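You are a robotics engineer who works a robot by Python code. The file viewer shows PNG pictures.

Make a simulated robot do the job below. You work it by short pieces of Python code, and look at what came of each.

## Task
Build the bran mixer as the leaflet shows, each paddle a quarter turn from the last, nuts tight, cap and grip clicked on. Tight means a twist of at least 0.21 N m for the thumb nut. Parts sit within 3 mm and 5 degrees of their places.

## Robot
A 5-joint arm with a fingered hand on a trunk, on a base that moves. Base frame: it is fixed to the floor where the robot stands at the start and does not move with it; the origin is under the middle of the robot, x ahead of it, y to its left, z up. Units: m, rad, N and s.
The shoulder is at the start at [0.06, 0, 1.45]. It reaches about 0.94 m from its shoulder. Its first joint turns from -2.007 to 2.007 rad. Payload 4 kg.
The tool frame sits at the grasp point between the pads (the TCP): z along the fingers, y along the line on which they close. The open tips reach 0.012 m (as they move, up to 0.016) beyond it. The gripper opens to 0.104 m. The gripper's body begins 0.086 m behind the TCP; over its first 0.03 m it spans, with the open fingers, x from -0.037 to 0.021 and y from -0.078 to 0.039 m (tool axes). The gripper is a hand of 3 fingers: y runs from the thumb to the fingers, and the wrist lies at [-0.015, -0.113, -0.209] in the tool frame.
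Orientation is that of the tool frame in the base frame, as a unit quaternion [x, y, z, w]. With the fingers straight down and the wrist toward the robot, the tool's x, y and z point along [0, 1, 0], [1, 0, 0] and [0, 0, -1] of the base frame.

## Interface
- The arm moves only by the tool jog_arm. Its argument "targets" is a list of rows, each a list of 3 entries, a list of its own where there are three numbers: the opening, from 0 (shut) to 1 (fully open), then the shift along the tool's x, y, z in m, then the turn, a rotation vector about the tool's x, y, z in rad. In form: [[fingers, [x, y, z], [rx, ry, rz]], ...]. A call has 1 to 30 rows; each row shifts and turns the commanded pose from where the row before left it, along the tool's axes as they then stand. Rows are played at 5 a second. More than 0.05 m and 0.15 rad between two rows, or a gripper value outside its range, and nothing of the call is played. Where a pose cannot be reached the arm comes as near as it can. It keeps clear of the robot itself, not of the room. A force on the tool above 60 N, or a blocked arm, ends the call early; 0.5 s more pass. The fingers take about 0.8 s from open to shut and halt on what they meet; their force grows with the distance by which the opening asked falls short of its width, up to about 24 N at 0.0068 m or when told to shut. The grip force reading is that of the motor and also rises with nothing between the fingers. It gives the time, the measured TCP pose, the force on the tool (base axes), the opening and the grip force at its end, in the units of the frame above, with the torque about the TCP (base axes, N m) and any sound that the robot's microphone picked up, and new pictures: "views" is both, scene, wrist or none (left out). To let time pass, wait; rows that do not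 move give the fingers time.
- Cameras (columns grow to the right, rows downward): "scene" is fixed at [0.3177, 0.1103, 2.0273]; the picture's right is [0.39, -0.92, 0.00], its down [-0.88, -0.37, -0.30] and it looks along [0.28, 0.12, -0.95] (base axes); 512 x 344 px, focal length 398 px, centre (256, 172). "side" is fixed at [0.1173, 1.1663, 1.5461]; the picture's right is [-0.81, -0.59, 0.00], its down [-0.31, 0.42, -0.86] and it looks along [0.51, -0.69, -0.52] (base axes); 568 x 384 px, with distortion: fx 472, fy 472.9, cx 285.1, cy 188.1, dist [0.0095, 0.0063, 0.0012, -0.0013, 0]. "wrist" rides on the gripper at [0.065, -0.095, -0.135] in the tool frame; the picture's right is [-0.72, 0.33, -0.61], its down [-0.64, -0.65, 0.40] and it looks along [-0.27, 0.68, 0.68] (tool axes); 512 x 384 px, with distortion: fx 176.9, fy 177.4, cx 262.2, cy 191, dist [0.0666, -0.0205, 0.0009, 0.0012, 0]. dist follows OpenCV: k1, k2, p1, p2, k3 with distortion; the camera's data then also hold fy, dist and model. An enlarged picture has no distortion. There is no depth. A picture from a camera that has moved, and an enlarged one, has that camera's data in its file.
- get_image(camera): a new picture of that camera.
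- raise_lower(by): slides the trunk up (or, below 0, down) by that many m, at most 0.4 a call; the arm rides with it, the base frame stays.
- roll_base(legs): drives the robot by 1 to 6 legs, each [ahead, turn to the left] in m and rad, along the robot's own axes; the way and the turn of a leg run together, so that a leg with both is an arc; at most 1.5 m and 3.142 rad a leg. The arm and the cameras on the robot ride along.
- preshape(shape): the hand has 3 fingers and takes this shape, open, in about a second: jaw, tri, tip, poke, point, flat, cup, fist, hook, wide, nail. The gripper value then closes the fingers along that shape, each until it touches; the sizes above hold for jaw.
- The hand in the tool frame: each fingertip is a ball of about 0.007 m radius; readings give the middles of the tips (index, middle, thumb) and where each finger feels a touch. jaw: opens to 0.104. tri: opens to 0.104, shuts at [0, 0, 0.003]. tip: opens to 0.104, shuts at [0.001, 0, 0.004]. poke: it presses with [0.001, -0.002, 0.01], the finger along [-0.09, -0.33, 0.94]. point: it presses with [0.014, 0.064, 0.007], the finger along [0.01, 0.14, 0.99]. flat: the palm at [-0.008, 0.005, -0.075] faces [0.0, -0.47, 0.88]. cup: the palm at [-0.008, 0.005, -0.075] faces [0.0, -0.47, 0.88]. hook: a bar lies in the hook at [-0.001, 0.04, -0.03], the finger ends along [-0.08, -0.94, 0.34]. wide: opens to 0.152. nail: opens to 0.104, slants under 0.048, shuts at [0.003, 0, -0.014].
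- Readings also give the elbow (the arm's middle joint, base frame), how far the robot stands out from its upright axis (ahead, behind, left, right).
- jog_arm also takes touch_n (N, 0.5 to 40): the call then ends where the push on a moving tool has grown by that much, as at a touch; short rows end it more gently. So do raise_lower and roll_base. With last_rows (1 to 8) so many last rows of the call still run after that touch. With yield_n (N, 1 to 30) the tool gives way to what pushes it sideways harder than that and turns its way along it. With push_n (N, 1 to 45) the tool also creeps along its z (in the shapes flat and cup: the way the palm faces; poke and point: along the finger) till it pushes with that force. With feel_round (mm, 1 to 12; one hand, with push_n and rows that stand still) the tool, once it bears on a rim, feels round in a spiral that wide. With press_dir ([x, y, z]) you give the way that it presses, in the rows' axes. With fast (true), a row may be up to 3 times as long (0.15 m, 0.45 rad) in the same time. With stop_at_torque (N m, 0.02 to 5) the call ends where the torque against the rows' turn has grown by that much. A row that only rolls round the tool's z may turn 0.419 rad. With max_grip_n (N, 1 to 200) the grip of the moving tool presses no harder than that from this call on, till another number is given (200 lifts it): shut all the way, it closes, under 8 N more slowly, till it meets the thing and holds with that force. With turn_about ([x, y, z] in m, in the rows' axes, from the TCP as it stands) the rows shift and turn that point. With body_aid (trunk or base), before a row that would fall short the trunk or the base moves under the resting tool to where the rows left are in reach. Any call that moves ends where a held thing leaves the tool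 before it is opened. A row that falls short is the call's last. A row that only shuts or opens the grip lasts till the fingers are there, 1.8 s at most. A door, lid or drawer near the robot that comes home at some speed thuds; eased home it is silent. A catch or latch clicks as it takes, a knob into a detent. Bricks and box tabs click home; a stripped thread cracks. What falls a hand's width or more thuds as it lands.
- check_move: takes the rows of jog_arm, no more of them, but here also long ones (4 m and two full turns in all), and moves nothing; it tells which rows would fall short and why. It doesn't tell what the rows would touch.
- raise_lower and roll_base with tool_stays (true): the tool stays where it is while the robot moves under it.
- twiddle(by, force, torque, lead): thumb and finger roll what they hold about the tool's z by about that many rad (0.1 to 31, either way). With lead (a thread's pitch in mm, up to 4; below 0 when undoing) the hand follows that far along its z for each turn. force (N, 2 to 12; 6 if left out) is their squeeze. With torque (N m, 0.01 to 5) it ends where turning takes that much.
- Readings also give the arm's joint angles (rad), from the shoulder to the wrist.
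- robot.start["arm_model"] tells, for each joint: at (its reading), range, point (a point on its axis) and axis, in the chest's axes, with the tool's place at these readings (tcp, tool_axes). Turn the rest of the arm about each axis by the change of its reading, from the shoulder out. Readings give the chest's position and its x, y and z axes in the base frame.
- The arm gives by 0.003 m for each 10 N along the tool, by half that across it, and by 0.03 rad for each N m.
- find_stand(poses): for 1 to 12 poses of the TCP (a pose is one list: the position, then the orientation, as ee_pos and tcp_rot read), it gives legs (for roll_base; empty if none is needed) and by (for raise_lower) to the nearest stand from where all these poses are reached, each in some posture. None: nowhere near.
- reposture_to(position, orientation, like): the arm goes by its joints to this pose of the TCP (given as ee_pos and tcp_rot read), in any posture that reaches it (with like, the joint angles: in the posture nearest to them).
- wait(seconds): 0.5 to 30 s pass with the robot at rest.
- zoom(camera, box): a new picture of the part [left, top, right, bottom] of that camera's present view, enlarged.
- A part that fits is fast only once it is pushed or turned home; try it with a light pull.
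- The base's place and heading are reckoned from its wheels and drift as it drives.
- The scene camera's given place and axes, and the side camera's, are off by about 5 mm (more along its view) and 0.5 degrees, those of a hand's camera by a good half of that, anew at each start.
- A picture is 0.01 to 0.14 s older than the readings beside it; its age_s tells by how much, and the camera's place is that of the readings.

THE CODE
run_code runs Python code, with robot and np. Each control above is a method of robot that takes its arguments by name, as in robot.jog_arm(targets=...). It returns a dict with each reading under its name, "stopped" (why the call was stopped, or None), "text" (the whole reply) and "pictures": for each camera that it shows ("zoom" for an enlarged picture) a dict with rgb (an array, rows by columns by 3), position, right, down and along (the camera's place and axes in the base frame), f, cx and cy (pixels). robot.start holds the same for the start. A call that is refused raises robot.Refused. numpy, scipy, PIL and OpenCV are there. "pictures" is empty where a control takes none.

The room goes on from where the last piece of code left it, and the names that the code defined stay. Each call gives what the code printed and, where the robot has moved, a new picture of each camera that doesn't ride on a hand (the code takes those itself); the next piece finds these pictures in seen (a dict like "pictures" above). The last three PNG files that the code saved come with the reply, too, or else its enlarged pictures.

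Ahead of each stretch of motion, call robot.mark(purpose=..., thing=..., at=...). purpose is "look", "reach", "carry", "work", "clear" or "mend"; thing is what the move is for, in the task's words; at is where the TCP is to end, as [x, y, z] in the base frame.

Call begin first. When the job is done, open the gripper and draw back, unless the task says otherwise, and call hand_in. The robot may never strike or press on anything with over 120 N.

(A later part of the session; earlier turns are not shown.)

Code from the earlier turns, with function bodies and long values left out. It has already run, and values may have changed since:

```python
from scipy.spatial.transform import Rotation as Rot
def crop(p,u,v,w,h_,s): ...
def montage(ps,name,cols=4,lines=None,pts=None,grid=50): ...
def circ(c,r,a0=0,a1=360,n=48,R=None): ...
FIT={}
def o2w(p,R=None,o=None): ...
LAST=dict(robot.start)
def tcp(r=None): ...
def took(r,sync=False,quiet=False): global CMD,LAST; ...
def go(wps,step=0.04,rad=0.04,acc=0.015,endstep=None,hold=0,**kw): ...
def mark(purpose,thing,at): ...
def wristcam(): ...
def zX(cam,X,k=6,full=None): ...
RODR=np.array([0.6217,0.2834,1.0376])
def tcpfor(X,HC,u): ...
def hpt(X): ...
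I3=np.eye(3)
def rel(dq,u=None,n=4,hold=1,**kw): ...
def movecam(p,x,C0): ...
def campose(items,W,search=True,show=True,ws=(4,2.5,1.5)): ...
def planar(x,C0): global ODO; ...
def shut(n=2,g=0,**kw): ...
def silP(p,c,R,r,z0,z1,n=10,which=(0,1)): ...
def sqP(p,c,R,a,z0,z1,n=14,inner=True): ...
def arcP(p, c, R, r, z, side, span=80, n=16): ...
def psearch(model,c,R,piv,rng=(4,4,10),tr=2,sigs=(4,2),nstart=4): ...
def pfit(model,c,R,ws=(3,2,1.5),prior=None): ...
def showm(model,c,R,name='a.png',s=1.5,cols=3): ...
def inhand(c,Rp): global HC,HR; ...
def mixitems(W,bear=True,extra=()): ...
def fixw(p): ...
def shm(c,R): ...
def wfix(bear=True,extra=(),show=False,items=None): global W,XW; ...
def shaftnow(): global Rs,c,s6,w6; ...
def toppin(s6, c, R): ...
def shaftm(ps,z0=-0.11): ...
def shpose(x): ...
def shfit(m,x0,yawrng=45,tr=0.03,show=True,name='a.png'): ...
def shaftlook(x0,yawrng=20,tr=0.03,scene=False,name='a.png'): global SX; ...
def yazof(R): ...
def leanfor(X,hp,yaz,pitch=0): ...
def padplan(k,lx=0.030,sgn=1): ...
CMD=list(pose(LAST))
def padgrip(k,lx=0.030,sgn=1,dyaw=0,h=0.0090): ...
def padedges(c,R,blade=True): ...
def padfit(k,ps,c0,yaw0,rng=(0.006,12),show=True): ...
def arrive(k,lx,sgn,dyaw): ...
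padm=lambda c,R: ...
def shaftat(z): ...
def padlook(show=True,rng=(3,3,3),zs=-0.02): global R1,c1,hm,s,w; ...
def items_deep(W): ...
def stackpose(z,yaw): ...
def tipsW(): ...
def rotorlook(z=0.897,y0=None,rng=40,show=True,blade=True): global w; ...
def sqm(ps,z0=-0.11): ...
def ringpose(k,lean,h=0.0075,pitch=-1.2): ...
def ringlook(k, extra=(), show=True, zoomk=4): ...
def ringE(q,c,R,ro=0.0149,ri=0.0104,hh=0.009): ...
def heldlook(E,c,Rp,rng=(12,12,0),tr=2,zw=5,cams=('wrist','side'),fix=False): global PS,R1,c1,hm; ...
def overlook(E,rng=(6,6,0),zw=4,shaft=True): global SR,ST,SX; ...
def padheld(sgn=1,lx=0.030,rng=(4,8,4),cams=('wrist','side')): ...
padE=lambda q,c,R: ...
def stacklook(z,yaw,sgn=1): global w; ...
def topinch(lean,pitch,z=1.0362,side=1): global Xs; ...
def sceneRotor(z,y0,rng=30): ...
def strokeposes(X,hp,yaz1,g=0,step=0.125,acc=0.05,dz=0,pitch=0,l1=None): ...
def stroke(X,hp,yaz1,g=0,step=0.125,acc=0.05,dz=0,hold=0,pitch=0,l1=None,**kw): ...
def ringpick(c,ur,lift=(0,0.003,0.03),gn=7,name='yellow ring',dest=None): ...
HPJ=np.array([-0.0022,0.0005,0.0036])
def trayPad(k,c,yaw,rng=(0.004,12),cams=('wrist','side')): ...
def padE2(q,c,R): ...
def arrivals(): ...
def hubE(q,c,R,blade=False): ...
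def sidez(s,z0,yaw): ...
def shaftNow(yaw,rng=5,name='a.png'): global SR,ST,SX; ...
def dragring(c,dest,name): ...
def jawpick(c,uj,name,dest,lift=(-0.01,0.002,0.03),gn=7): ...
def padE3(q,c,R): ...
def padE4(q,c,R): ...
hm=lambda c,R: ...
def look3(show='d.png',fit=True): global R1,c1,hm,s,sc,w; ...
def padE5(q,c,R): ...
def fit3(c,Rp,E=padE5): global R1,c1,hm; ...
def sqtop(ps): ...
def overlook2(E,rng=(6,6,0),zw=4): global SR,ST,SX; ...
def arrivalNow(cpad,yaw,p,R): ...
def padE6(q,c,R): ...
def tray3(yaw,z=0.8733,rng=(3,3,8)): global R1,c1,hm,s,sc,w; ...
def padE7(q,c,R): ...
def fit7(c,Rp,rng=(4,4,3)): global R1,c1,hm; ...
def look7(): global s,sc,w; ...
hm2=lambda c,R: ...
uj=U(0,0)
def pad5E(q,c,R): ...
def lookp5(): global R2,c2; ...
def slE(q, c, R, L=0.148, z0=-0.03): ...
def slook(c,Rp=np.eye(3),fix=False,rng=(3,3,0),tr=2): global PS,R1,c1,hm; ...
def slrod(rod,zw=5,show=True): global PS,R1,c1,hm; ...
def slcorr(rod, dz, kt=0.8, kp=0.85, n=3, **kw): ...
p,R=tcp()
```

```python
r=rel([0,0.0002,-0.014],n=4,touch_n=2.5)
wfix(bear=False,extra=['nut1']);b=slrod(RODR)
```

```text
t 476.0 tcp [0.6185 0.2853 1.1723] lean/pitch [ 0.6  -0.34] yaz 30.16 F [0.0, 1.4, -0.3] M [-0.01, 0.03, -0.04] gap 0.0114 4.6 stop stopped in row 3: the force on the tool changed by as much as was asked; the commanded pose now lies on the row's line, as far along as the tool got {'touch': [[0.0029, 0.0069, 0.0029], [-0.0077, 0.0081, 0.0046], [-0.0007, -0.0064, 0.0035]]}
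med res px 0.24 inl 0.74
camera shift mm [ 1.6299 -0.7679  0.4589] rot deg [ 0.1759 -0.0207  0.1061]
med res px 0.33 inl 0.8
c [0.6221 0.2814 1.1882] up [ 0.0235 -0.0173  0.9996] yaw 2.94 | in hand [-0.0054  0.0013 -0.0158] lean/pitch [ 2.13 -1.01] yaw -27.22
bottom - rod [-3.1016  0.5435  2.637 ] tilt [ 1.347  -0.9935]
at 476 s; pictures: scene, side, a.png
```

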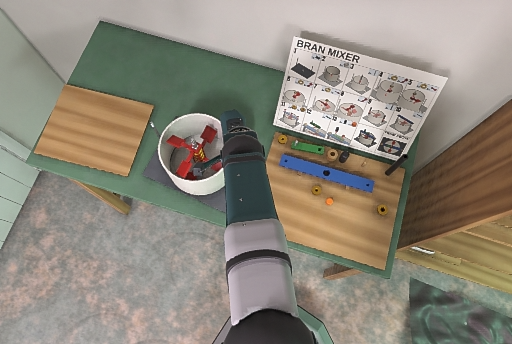

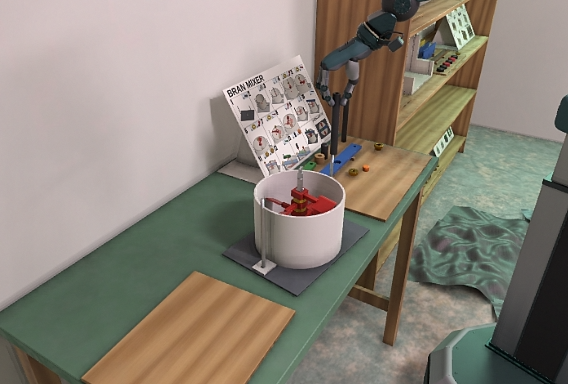

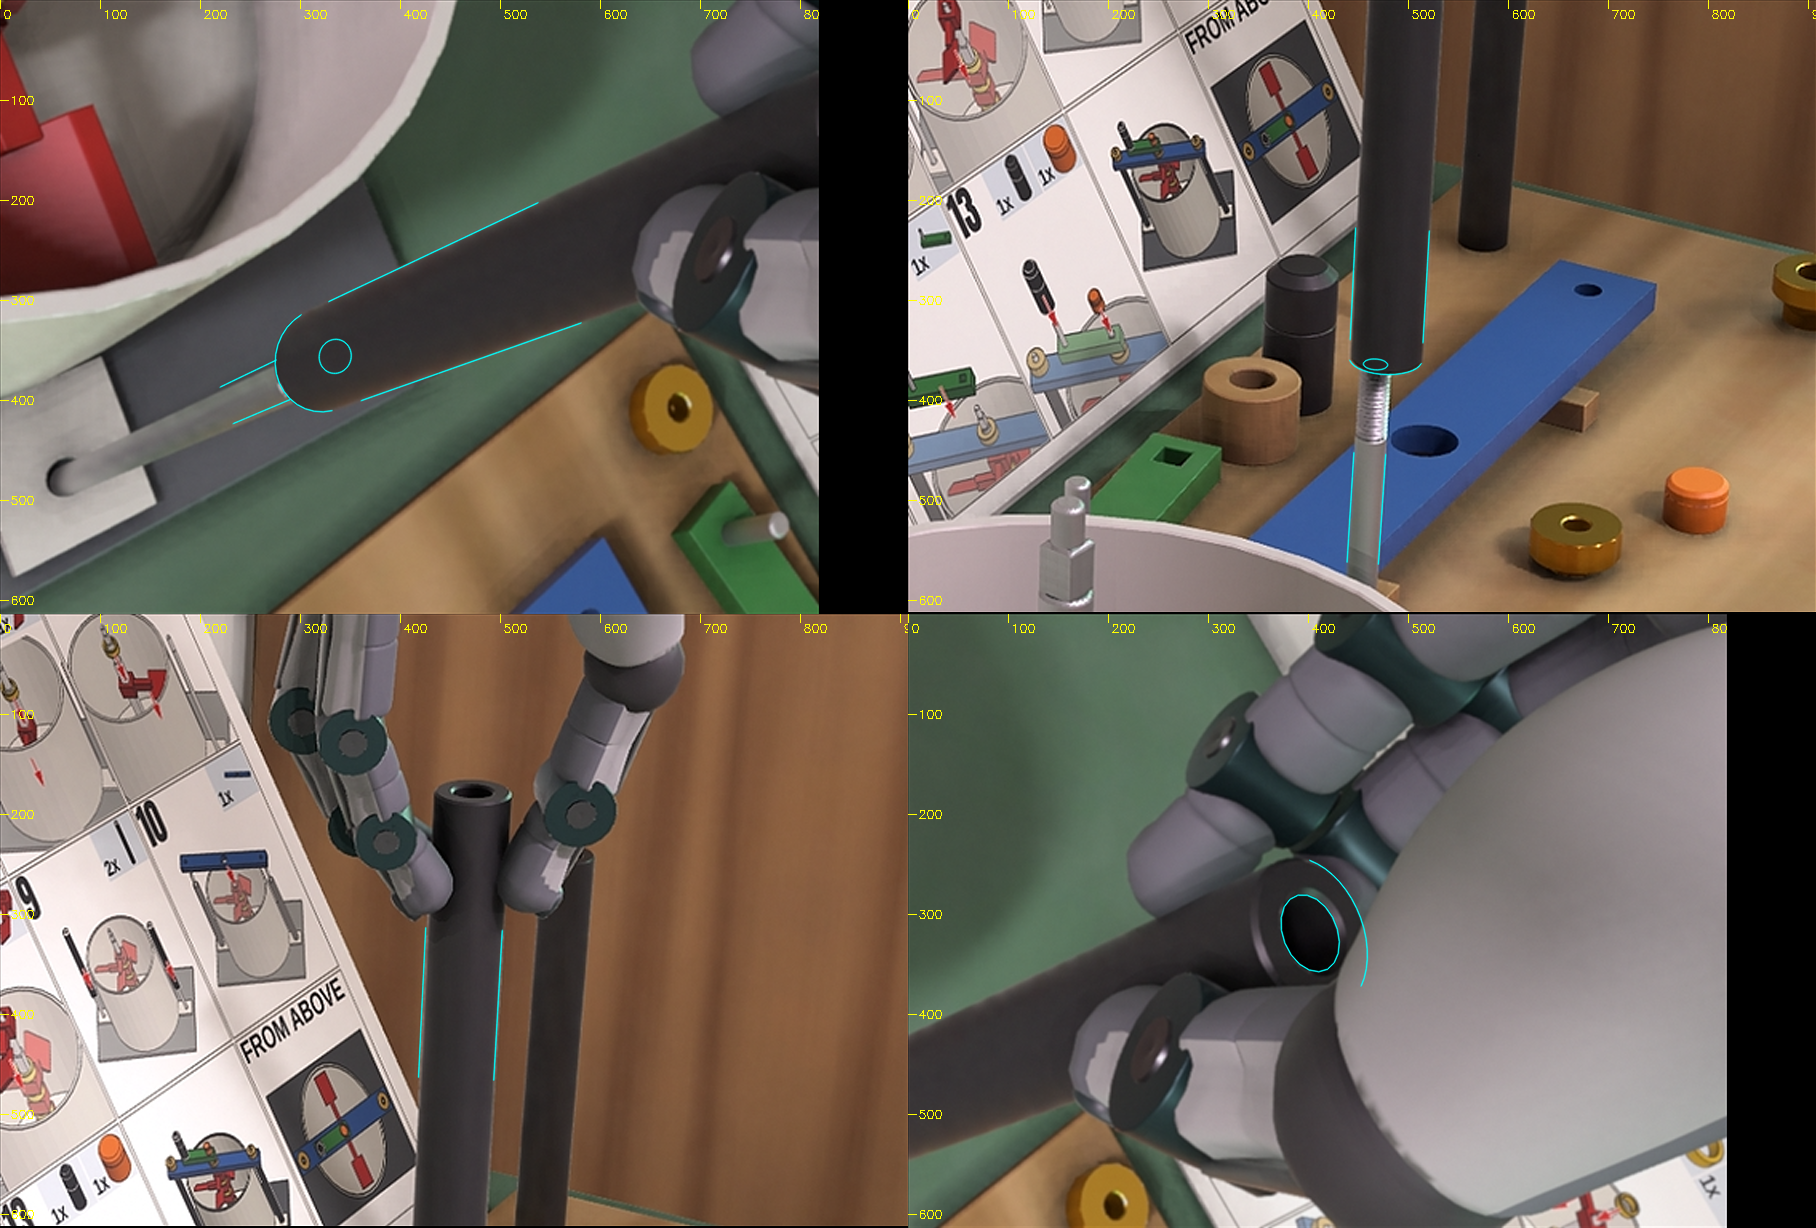

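```python
r=shut(3,g=0,max_grip_n=200);print(LAST['fingertips'])
wfix(bear=False,extra=['nut1']);b=slrod(RODR)
```

```text
t 476.8 tcp [0.6186 0.2854 1.1722] lean/pitch [ 0.6  -0.34] yaz 30.16 F [0.3, -0.6, -0.2] M [0.0, 0.01, -0.02] gap 0.0106 16.8 stop None {'touch': [[0.0033, 0.0072, 0.0033], [-0.0072, 0.0084, 0.0036], [0.0001, -0.0063, 0.0034]]}
[[0.0062, 0.0106, 0.0028], [-0.0121, 0.0125, 0.0028], [0.0003, -0.0111, 0.0029]]
med res px 0.23 inl 0.73
camera shift mm [ 1.7044 -0.8288  0.4346] rot deg [ 0.1776 -0.01    0.1109]
med res px 0.29 inl 0.74
c [0.6222 0.2815 1.1884] up [ 0.0225 -0.0019  0.9997] yaw 3.51 | in hand [-0.0053  0.0013 -0.0161] lean/pitch [ 1.34 -1.4 ] yaw -26.65
bottom - rod [-2.8303 -1.5706  2.8324] tilt [ 1.2868 -0.1083]
at 477 s; pictures: scene, side, a.png
```

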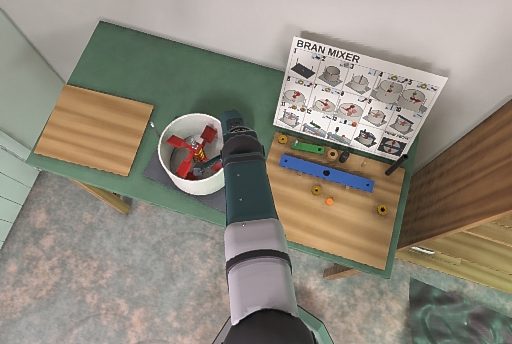

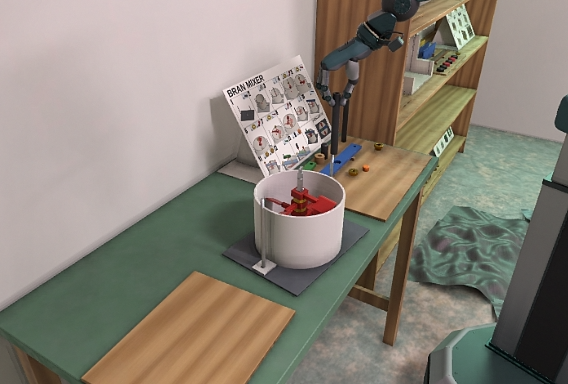

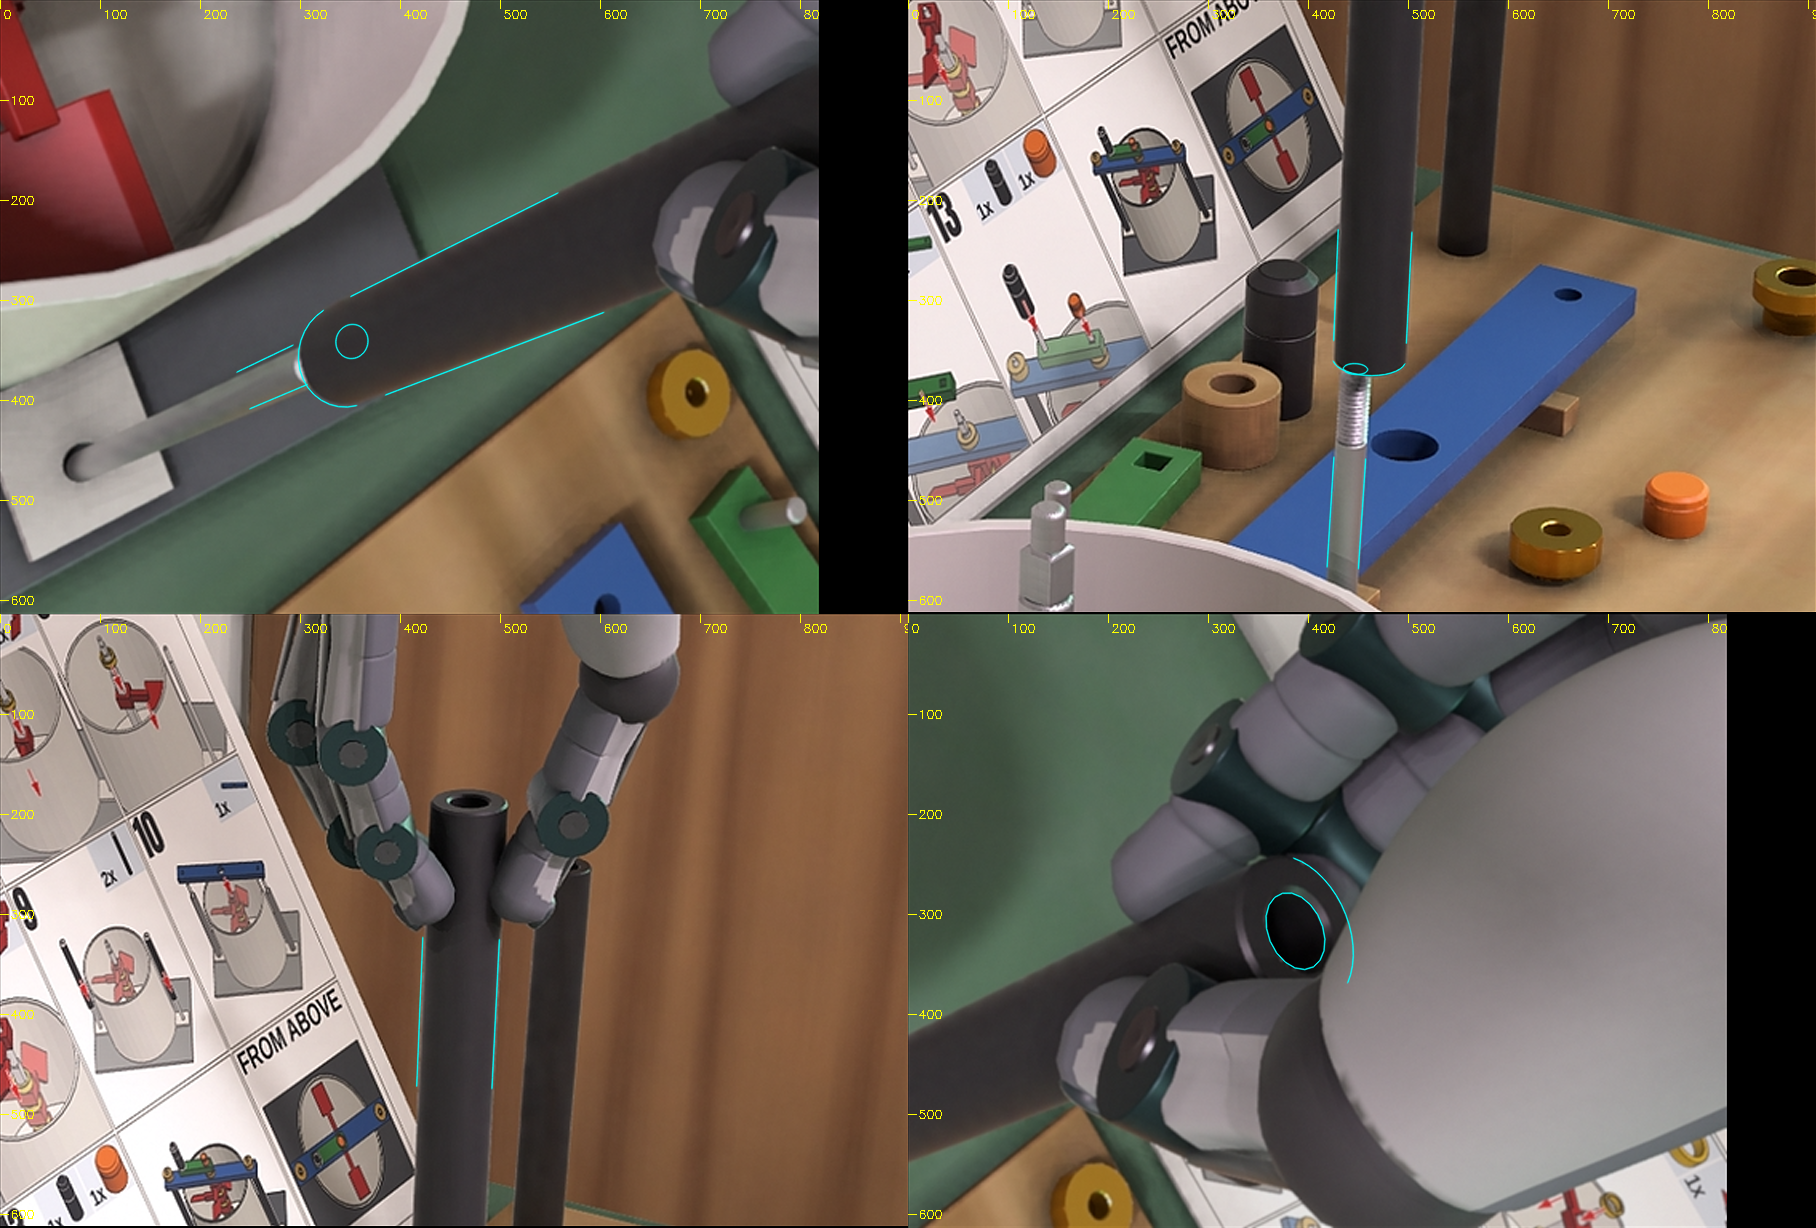

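```python
r=slcorr(RODR,-0.0005,kt=0.7,kp=0.75,n=3);print(LAST['fingertips'])
wfix(bear=False,extra=['nut1']);b=slrod(RODR)
```

```text
t 477.7 tcp [0.6186 0.2855 1.1708] lean/pitch [ 1.03 -0.98] yaz 31.03 F [0.1, 0.2, -0.7] M [0.0, 0.02, 0.0] gap 0.0106 16.8 stop None {'touch': [[0.0035, 0.0067, 0.003], [-0.008, 0.0097, 0.0027], [0.0, -0.0067, 0.0037]]}
[[0.0062, 0.0106, 0.0028], [-0.0121, 0.0125, 0.0028], [0.0005, -0.0112, 0.0032]]
med res px 0.26 inl 0.74
camera shift mm [ 0.9433 -1.5756  0.5069] rot deg [ 0.1456 -0.0991  0.0584]
med res px 0.34 inl 0.74
c [0.6219 0.2825 1.1877] up [0.0068 0.0003 1.    ] yaw 5.16 | in hand [-0.0046  0.0016 -0.0168] lean/pitch [ 1.21 -1.32] yaw -25.87
bottom - rod [-0.7875 -0.9474  2.0623] tilt [0.3917 0.0185]
at 478 s; pictures: scene, side, a.png
```

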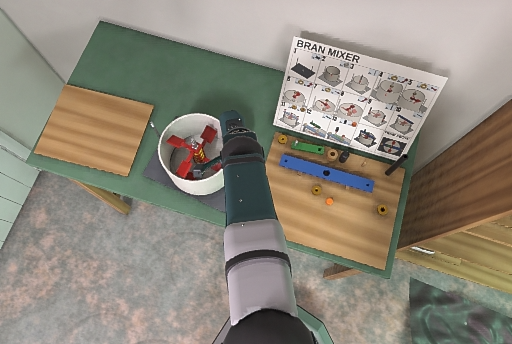

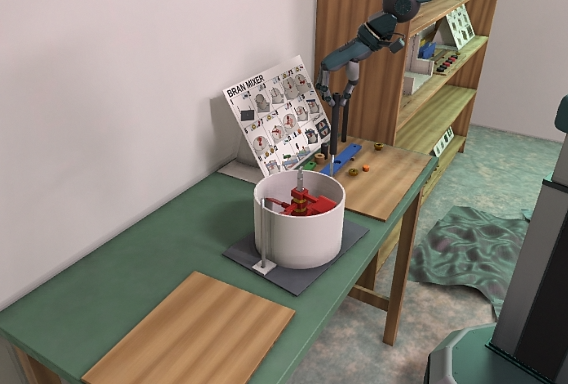

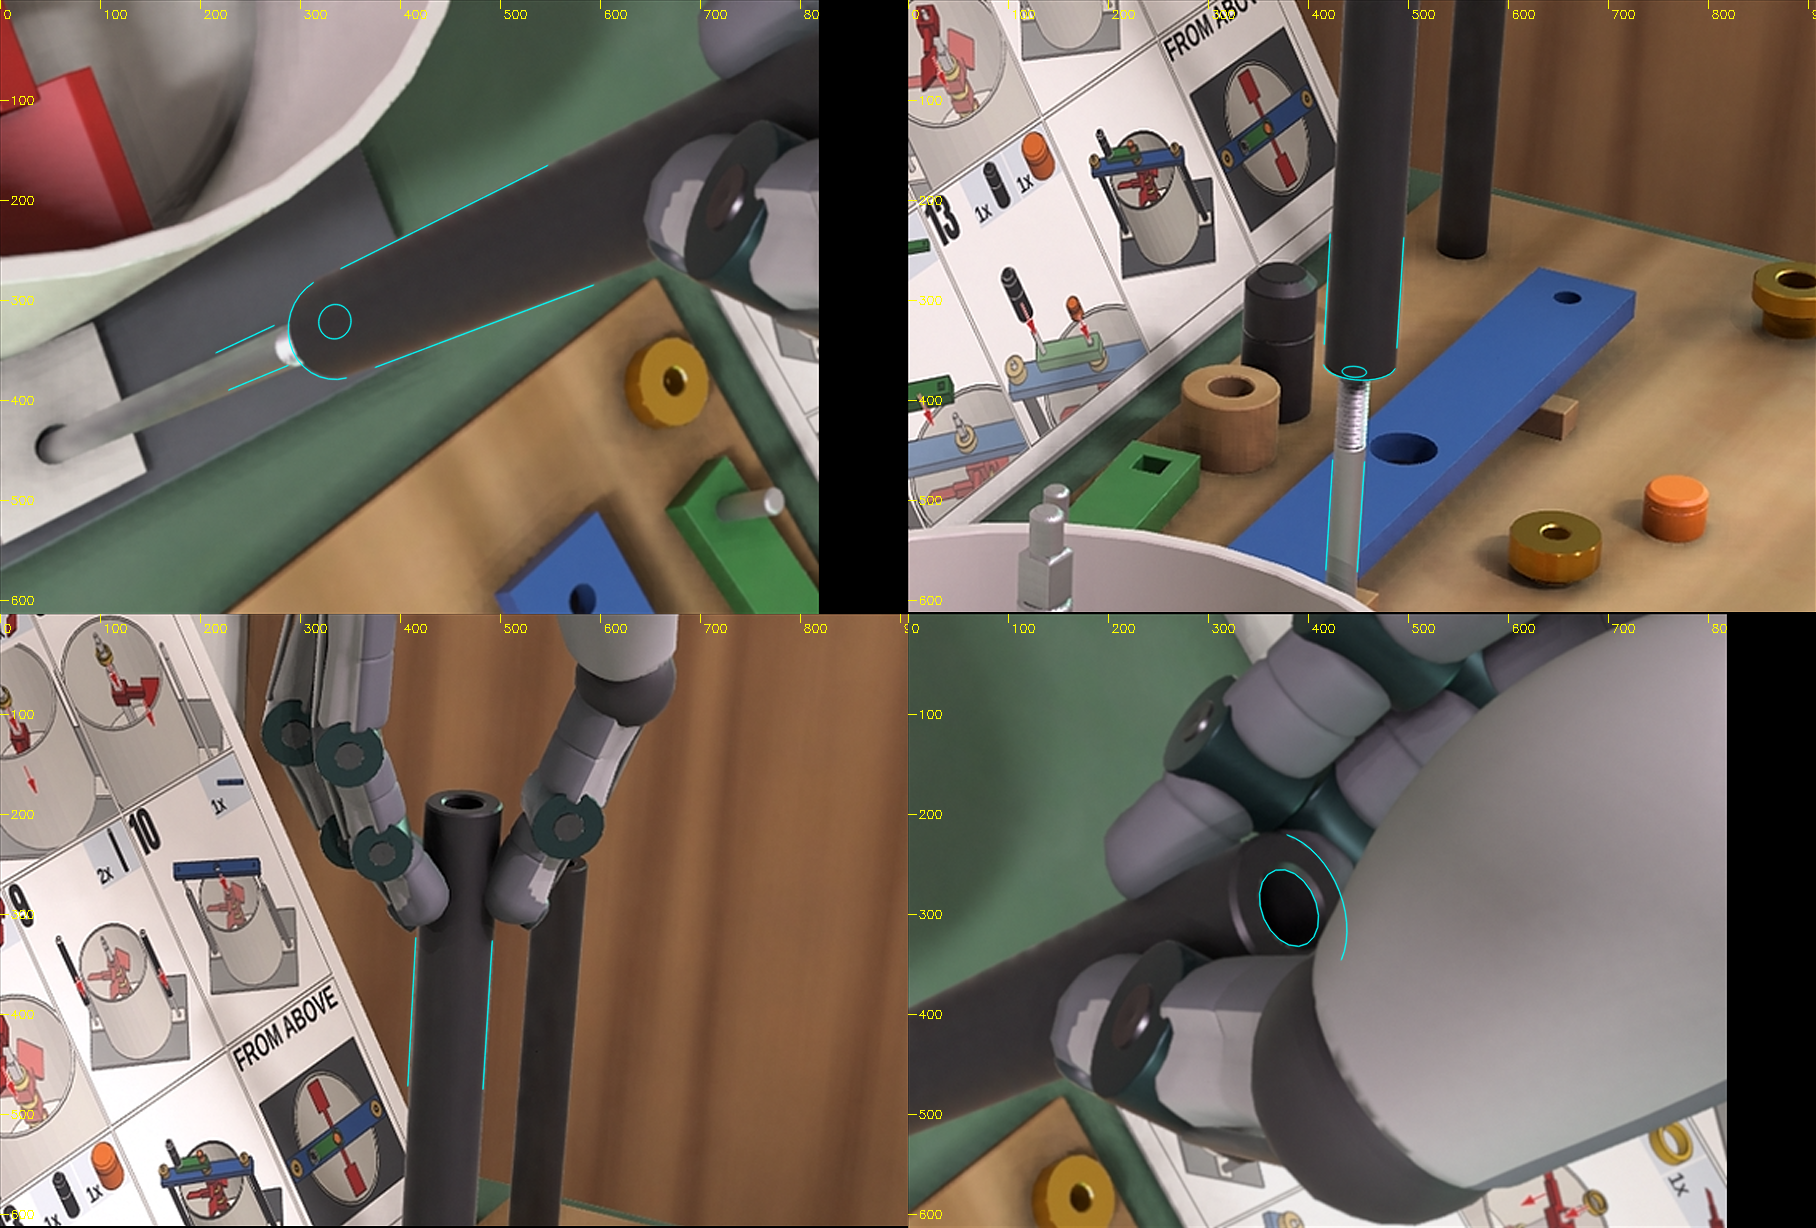

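```python
r=rel([0.0005,0.0006,-0.0025],n=3,hold=1,touch_n=3);print(LAST['fingertips'])
wfix(bear=False,extra=['nut1']);b=slrod(RODR)
```

```text
t 478.7 tcp [0.6181 0.2873 1.1684] lean/pitch [ 1.03 -0.98] yaz 31.03 F [-0.2, 1.0, -0.5] M [-0.01, -0.03, -0.01] gap 0.0106 17.3 stop None {'touch': [[0.0032, 0.0067, 0.0035], [-0.0079, 0.0099, 0.003], [-0.0006, -0.0072, 0.0031]]}
[[0.0062, 0.0106, 0.0028], [-0.0121, 0.0125, 0.0028], [0.0005, -0.0112, 0.0032]]
med res px 0.23 inl 0.72
camera shift mm [ 1.9681 -1.8463  0.3796] rot deg [ 0.2653 -0.0329  0.0945]
med res px 0.32 inl 0.64
c [0.622  0.2824 1.185 ] up [0.0042 0.0004 1.    ] yaw 5.6 | in hand [-0.0065  0.0012 -0.0165] lean/pitch [ 1.13 -1.19] yaw -25.43
bottom - rod [-0.3088 -1.0284 -0.577 ] tilt [0.2404 0.0238]
at 479 s; pictures: scene, side, a.png
```

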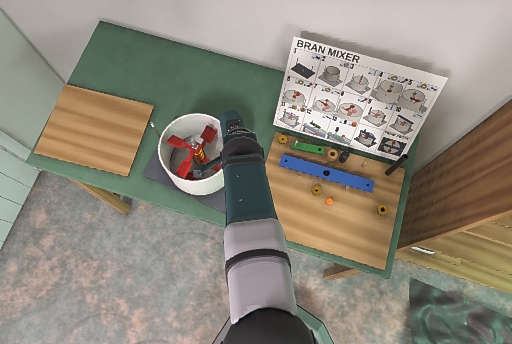

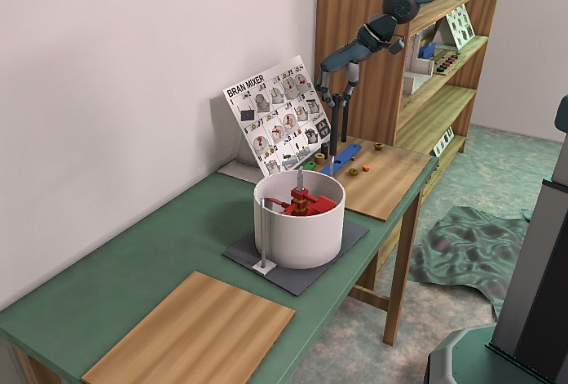

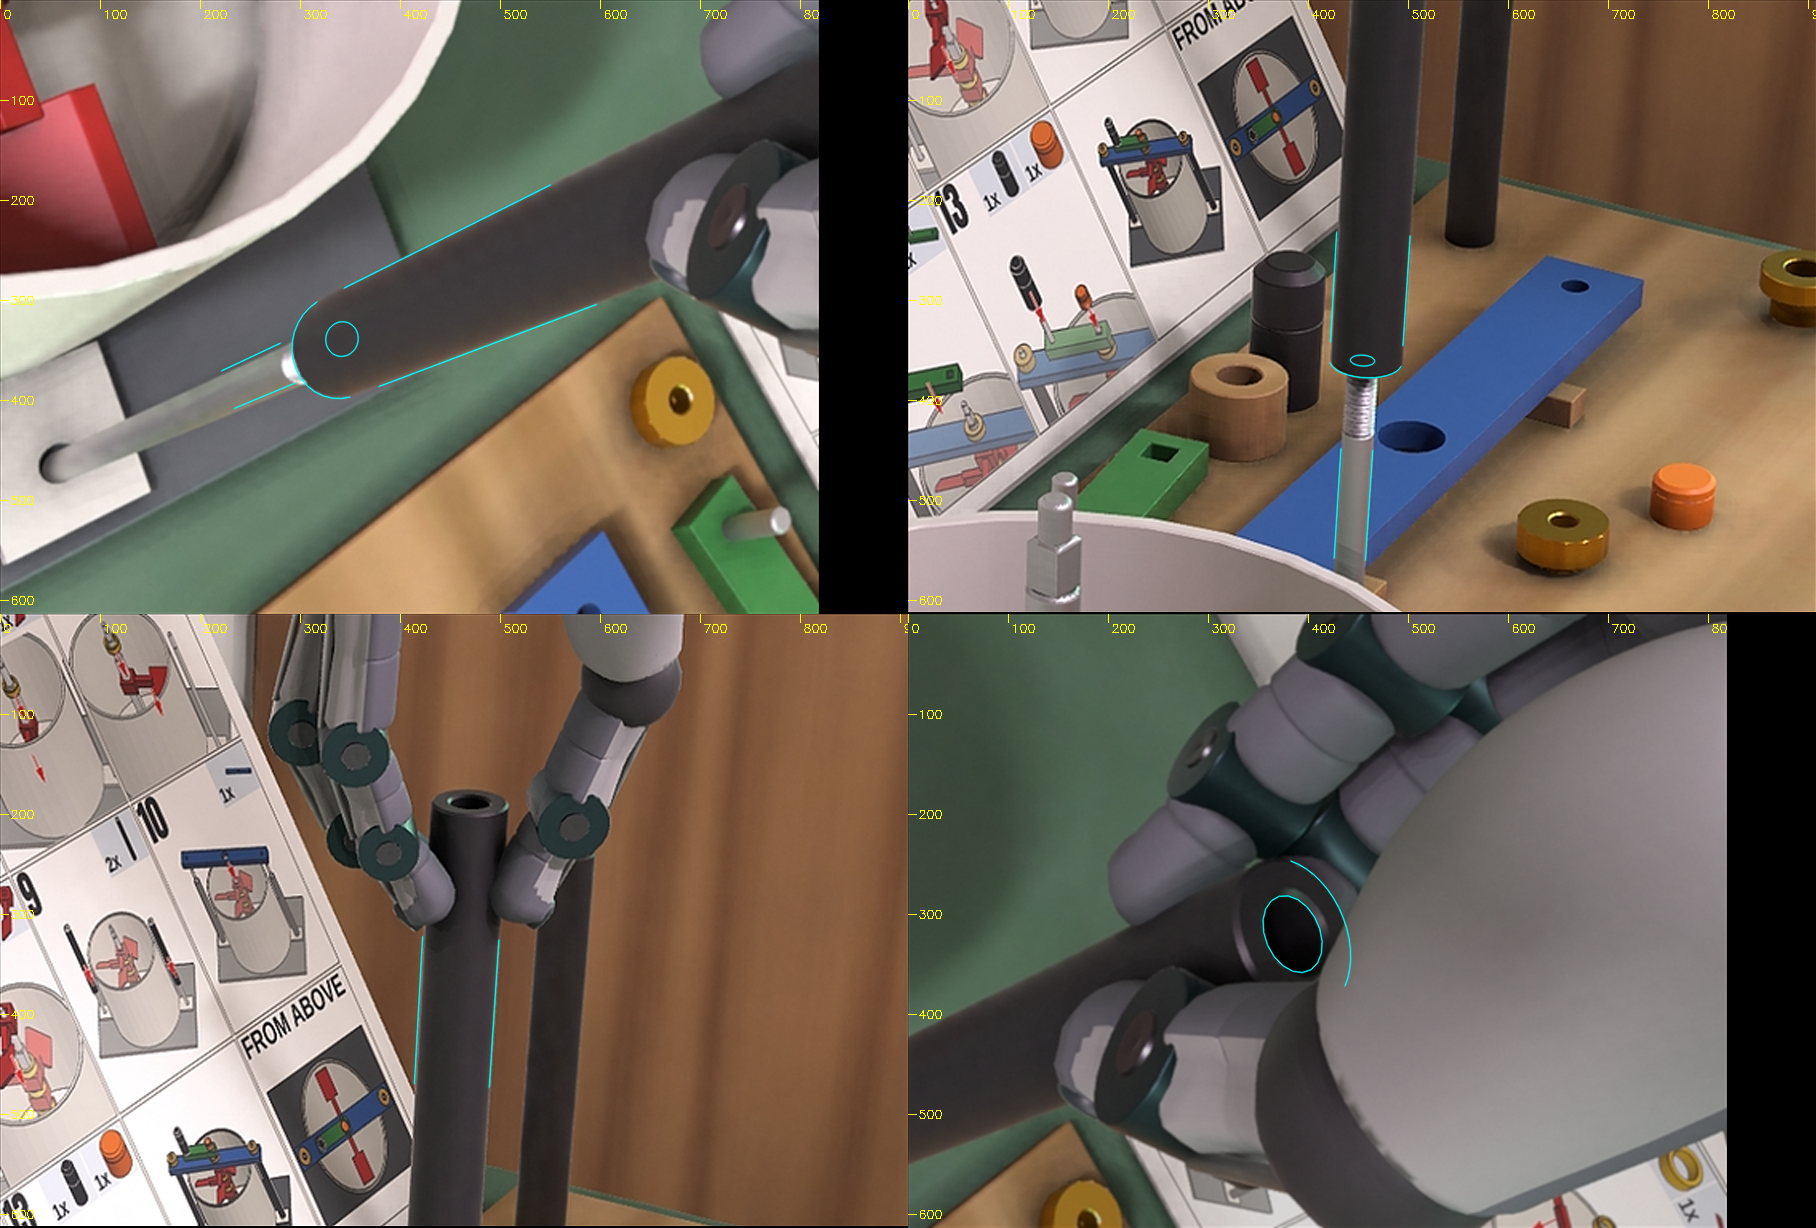

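```python
r=rel([0.0003,0.0009,-0.012],n=5,hold=0,touch_n=4)
wfix(bear=False,extra=['nut1']);b=slrod(RODR)
```

```text
t 480.0 tcp [0.6183 0.2871 1.1562] lean/pitch [ 1.03 -0.98] yaz 31.03 F [-0.4, 0.5, -0.1] M [-0.03, -0.01, 0.0] gap 0.0106 16.8 stop None {'touch': [[0.0033, 0.0069, 0.0029], [-0.0079, 0.0085, 0.0025], [-0.0005, -0.0067, 0.0025]]}
med res px 0.27 inl 0.75
camera shift mm [ 1.3469 -1.8004  0.0492] rot deg [ 0.0772 -0.1001  0.0756]
med res px 0.4 inl 0.66
c [0.6208 0.2834 1.1735] up [-0.0056  0.0053  1.    ] yaw 5.75 | in hand [-0.0048  0.0006 -0.0172] lean/pitch [ 0.6  -0.86] yaw -25.28
bottom - rod [ -0.0397  -0.7438 -12.1246] tilt [-0.3192  0.3024]
at 480 s; pictures: scene, side, a.png
```

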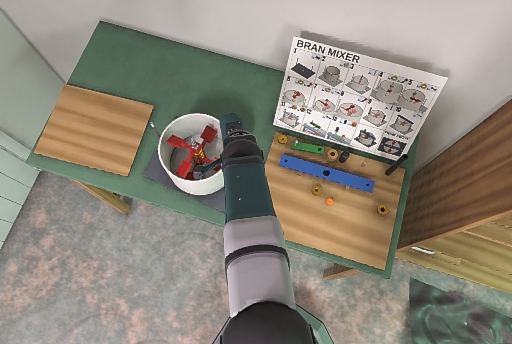

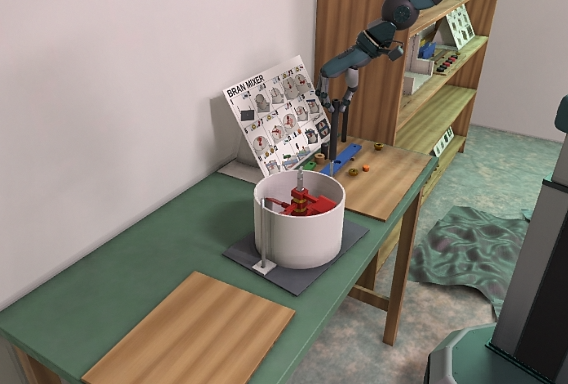

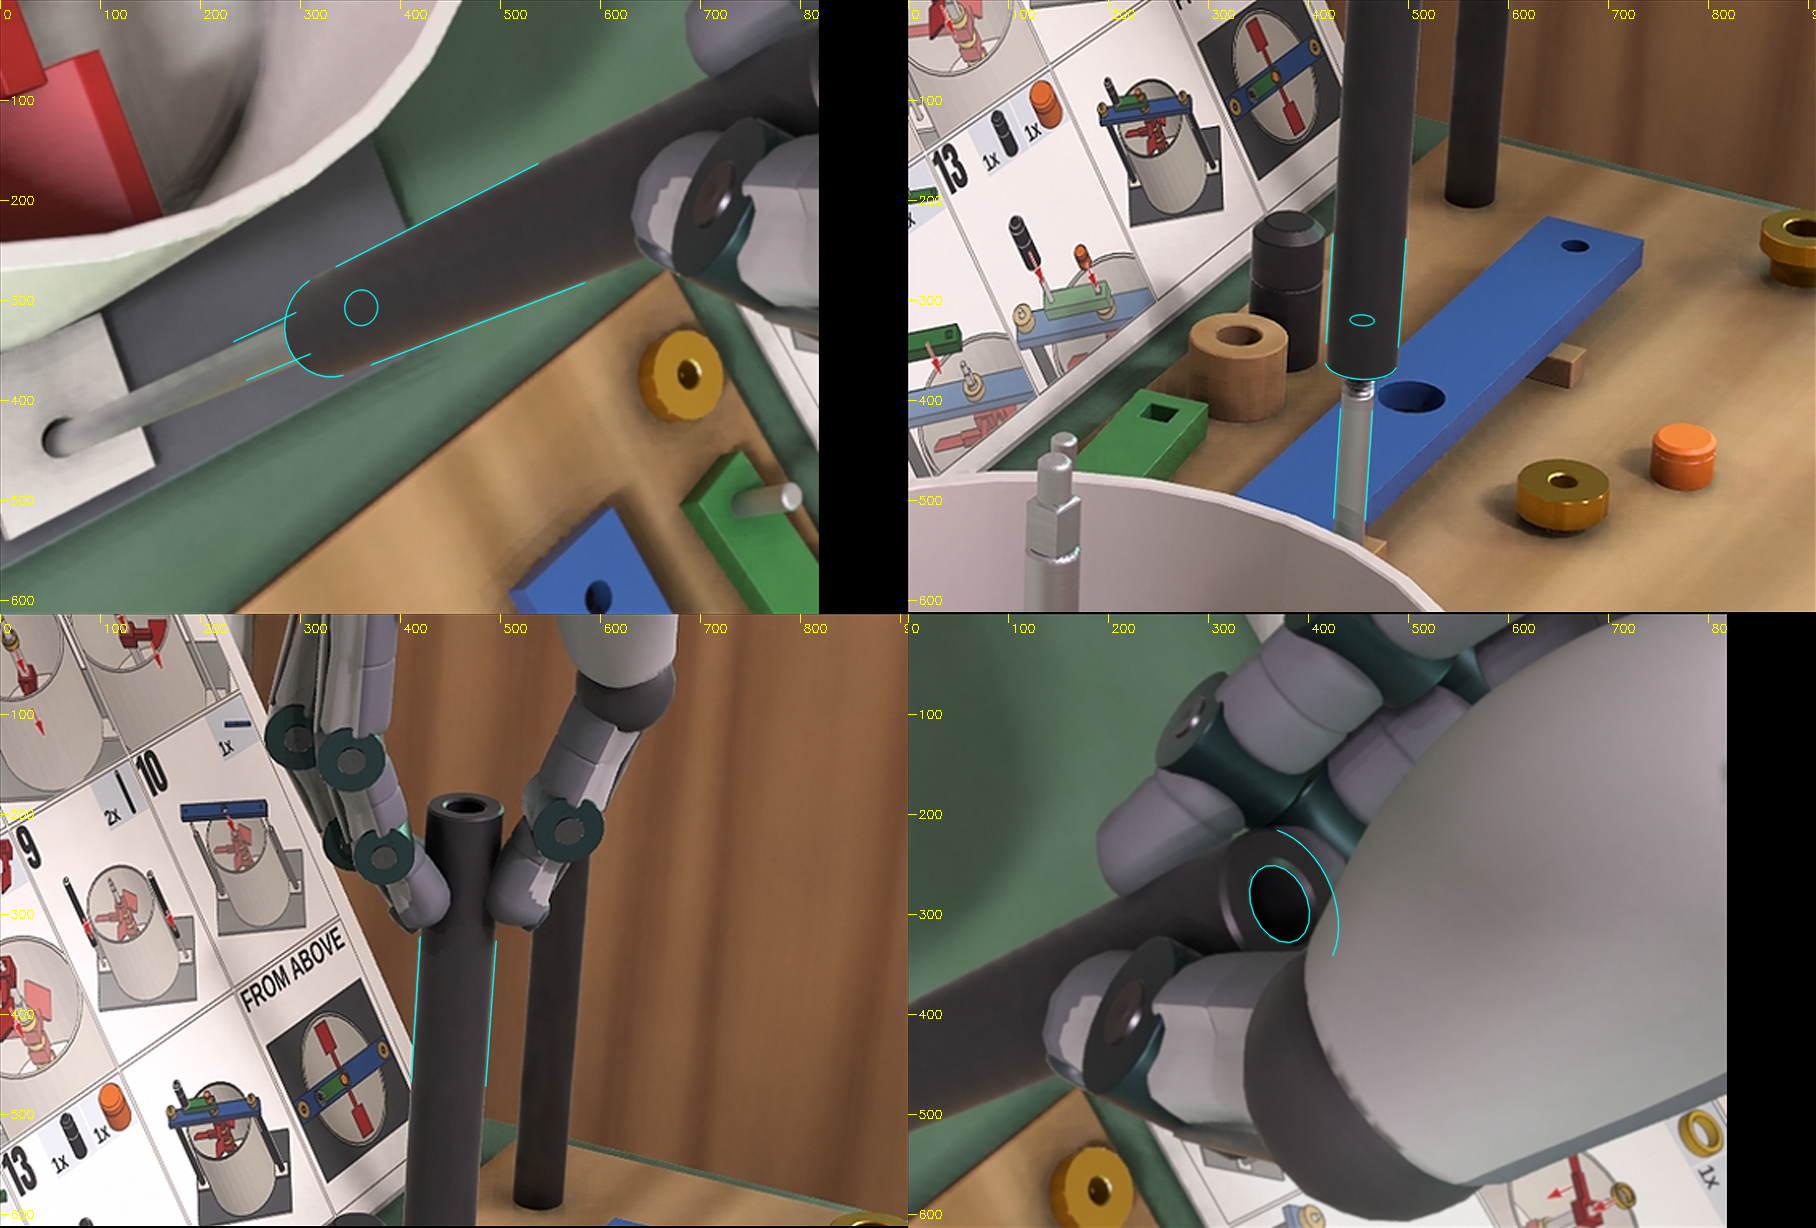

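```python
r=rel([0.0003,0,-0.11],n=22,hold=0,touch_n=4.5)
if not r['stopped']:
    print(r['ft_force'])
    d=np.array([*r['ft_force'][:2],0]);d=d*0.00015*(np.linalg.norm(d)>1.5)
    r=rel(d+[0,0,-0.06],n=14,hold=0,touch_n=4.5)
s=zX('side',RODR-[0,0,0.03],6);W=wristcam();w=zX('wrist',RODR-[0,0,0.12],3,W);sc=zX('scene',RODR-[0,0,0.1],6)
cR=np.array([RODR[0],RODR[1],1.0068])
montage([crop(s,284,192,568,384,1.6),crop(w,256,192,512,384,1.6)],'a.png',cols=2,lines={0:[circ(cR,0.009)],1:[arcP(w,cR,I3,0.009,-0.148,1,80)]},grid=0)
```

```text
t 486.1 tcp [0.6173 0.286  1.0463] lean/pitch [ 1.03 -0.98] yaz 31.03 F [0.1, -0.2, 0.2] M [0.03, 0.02, 0.0] gap 0.0107 16.9 stop None {'touch': [[0.0028, 0.0074, 0.0031], [-0.0084, 0.0093, 0.0032], [-0.0003, -0.0069, 0.0034]]}
[0.1, -0.2, 0.2]
t 489.9 tcp [0.618  0.2862 0.99  ] lean/pitch [ 1.03 -0.98] yaz 31.03 F [-1.9, -0.3, 0.9] M [-0.02, 0.0, -0.03] gap 0.0091 24.1 stop stopped in row 14: the force on the tool changed by as much as was asked; the commanded pose now lies on the row's line, as far along as the tool got {'touch': [[0.0034, 0.0074, 0.0028], [-0.008, 0.009, 0.0039], [-0.0009, -0.0068, 0.0017]]}
at 490 s; pictures: scene, side, a.png
```

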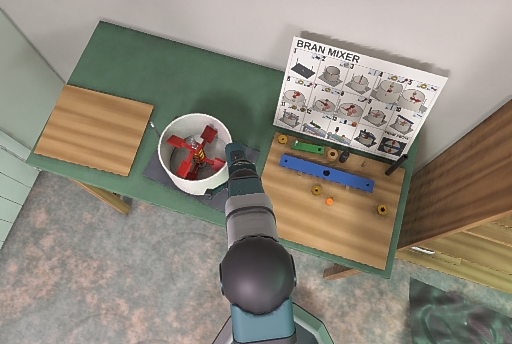

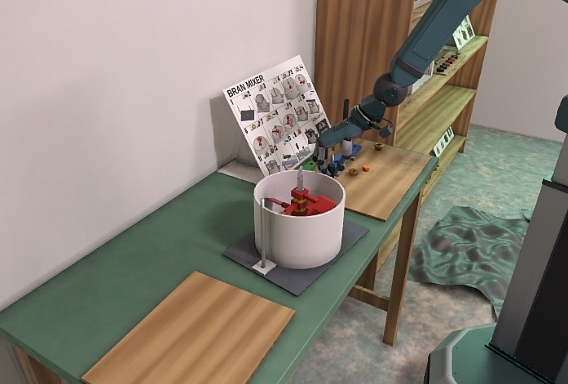

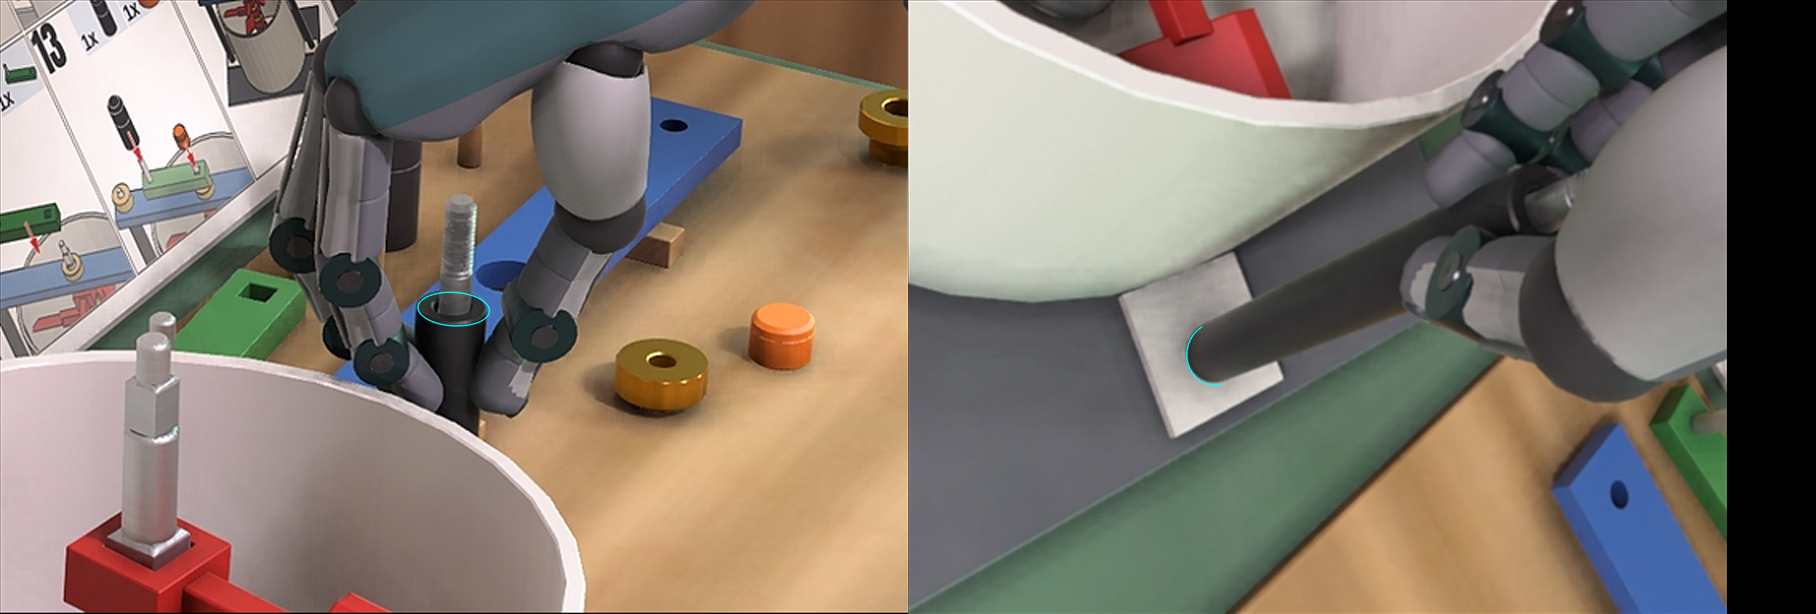

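```python
p0=o2w(*CMD)[0]
mark('clear','sleeve 1',(p0[0],p0[1],1.07))
r=shut(1,g=0.23)
mark('reach','sleeve 2',(0.8199,-0.133,0.992))
X=np.array([*FIT['sl2'][:2],1.035]);q=tcpfor(X,HPJ,uj)
r=go([(p0+[0,0,0.105],None,0.26),(q+[-0.02,0.05,0.045],uj,0.4),(q,uj,0.4)],step=0.04,rad=0.045,acc=0.012,endstep=0.006)
cs=ringlook('sl2')
```

```text
t 491.0 tcp [0.6182 0.2865 0.9897] lean/pitch [ 1.03 -0.98] yaz 31.03 F [0.4, -0.5, 0.7] M [0.0, 0.01, -0.01] gap 0.0252 0.0 stop None {}
t 495.3 tcp [ 0.8214 -0.1286  1.0393] lean/pitch [0. 0.] yaz -9.25 F [-0.5, -0.5, 0.9] M [-0.01, -0.02, 0.01] gap 0.0408 0.0 stop None {}
med res px 0.19 inl 0.88
sl2 seen at [ 0.8204 -0.1323] off mm [0.4961 0.681 ]
at 495 s; pictures: scene, side, a.png
```

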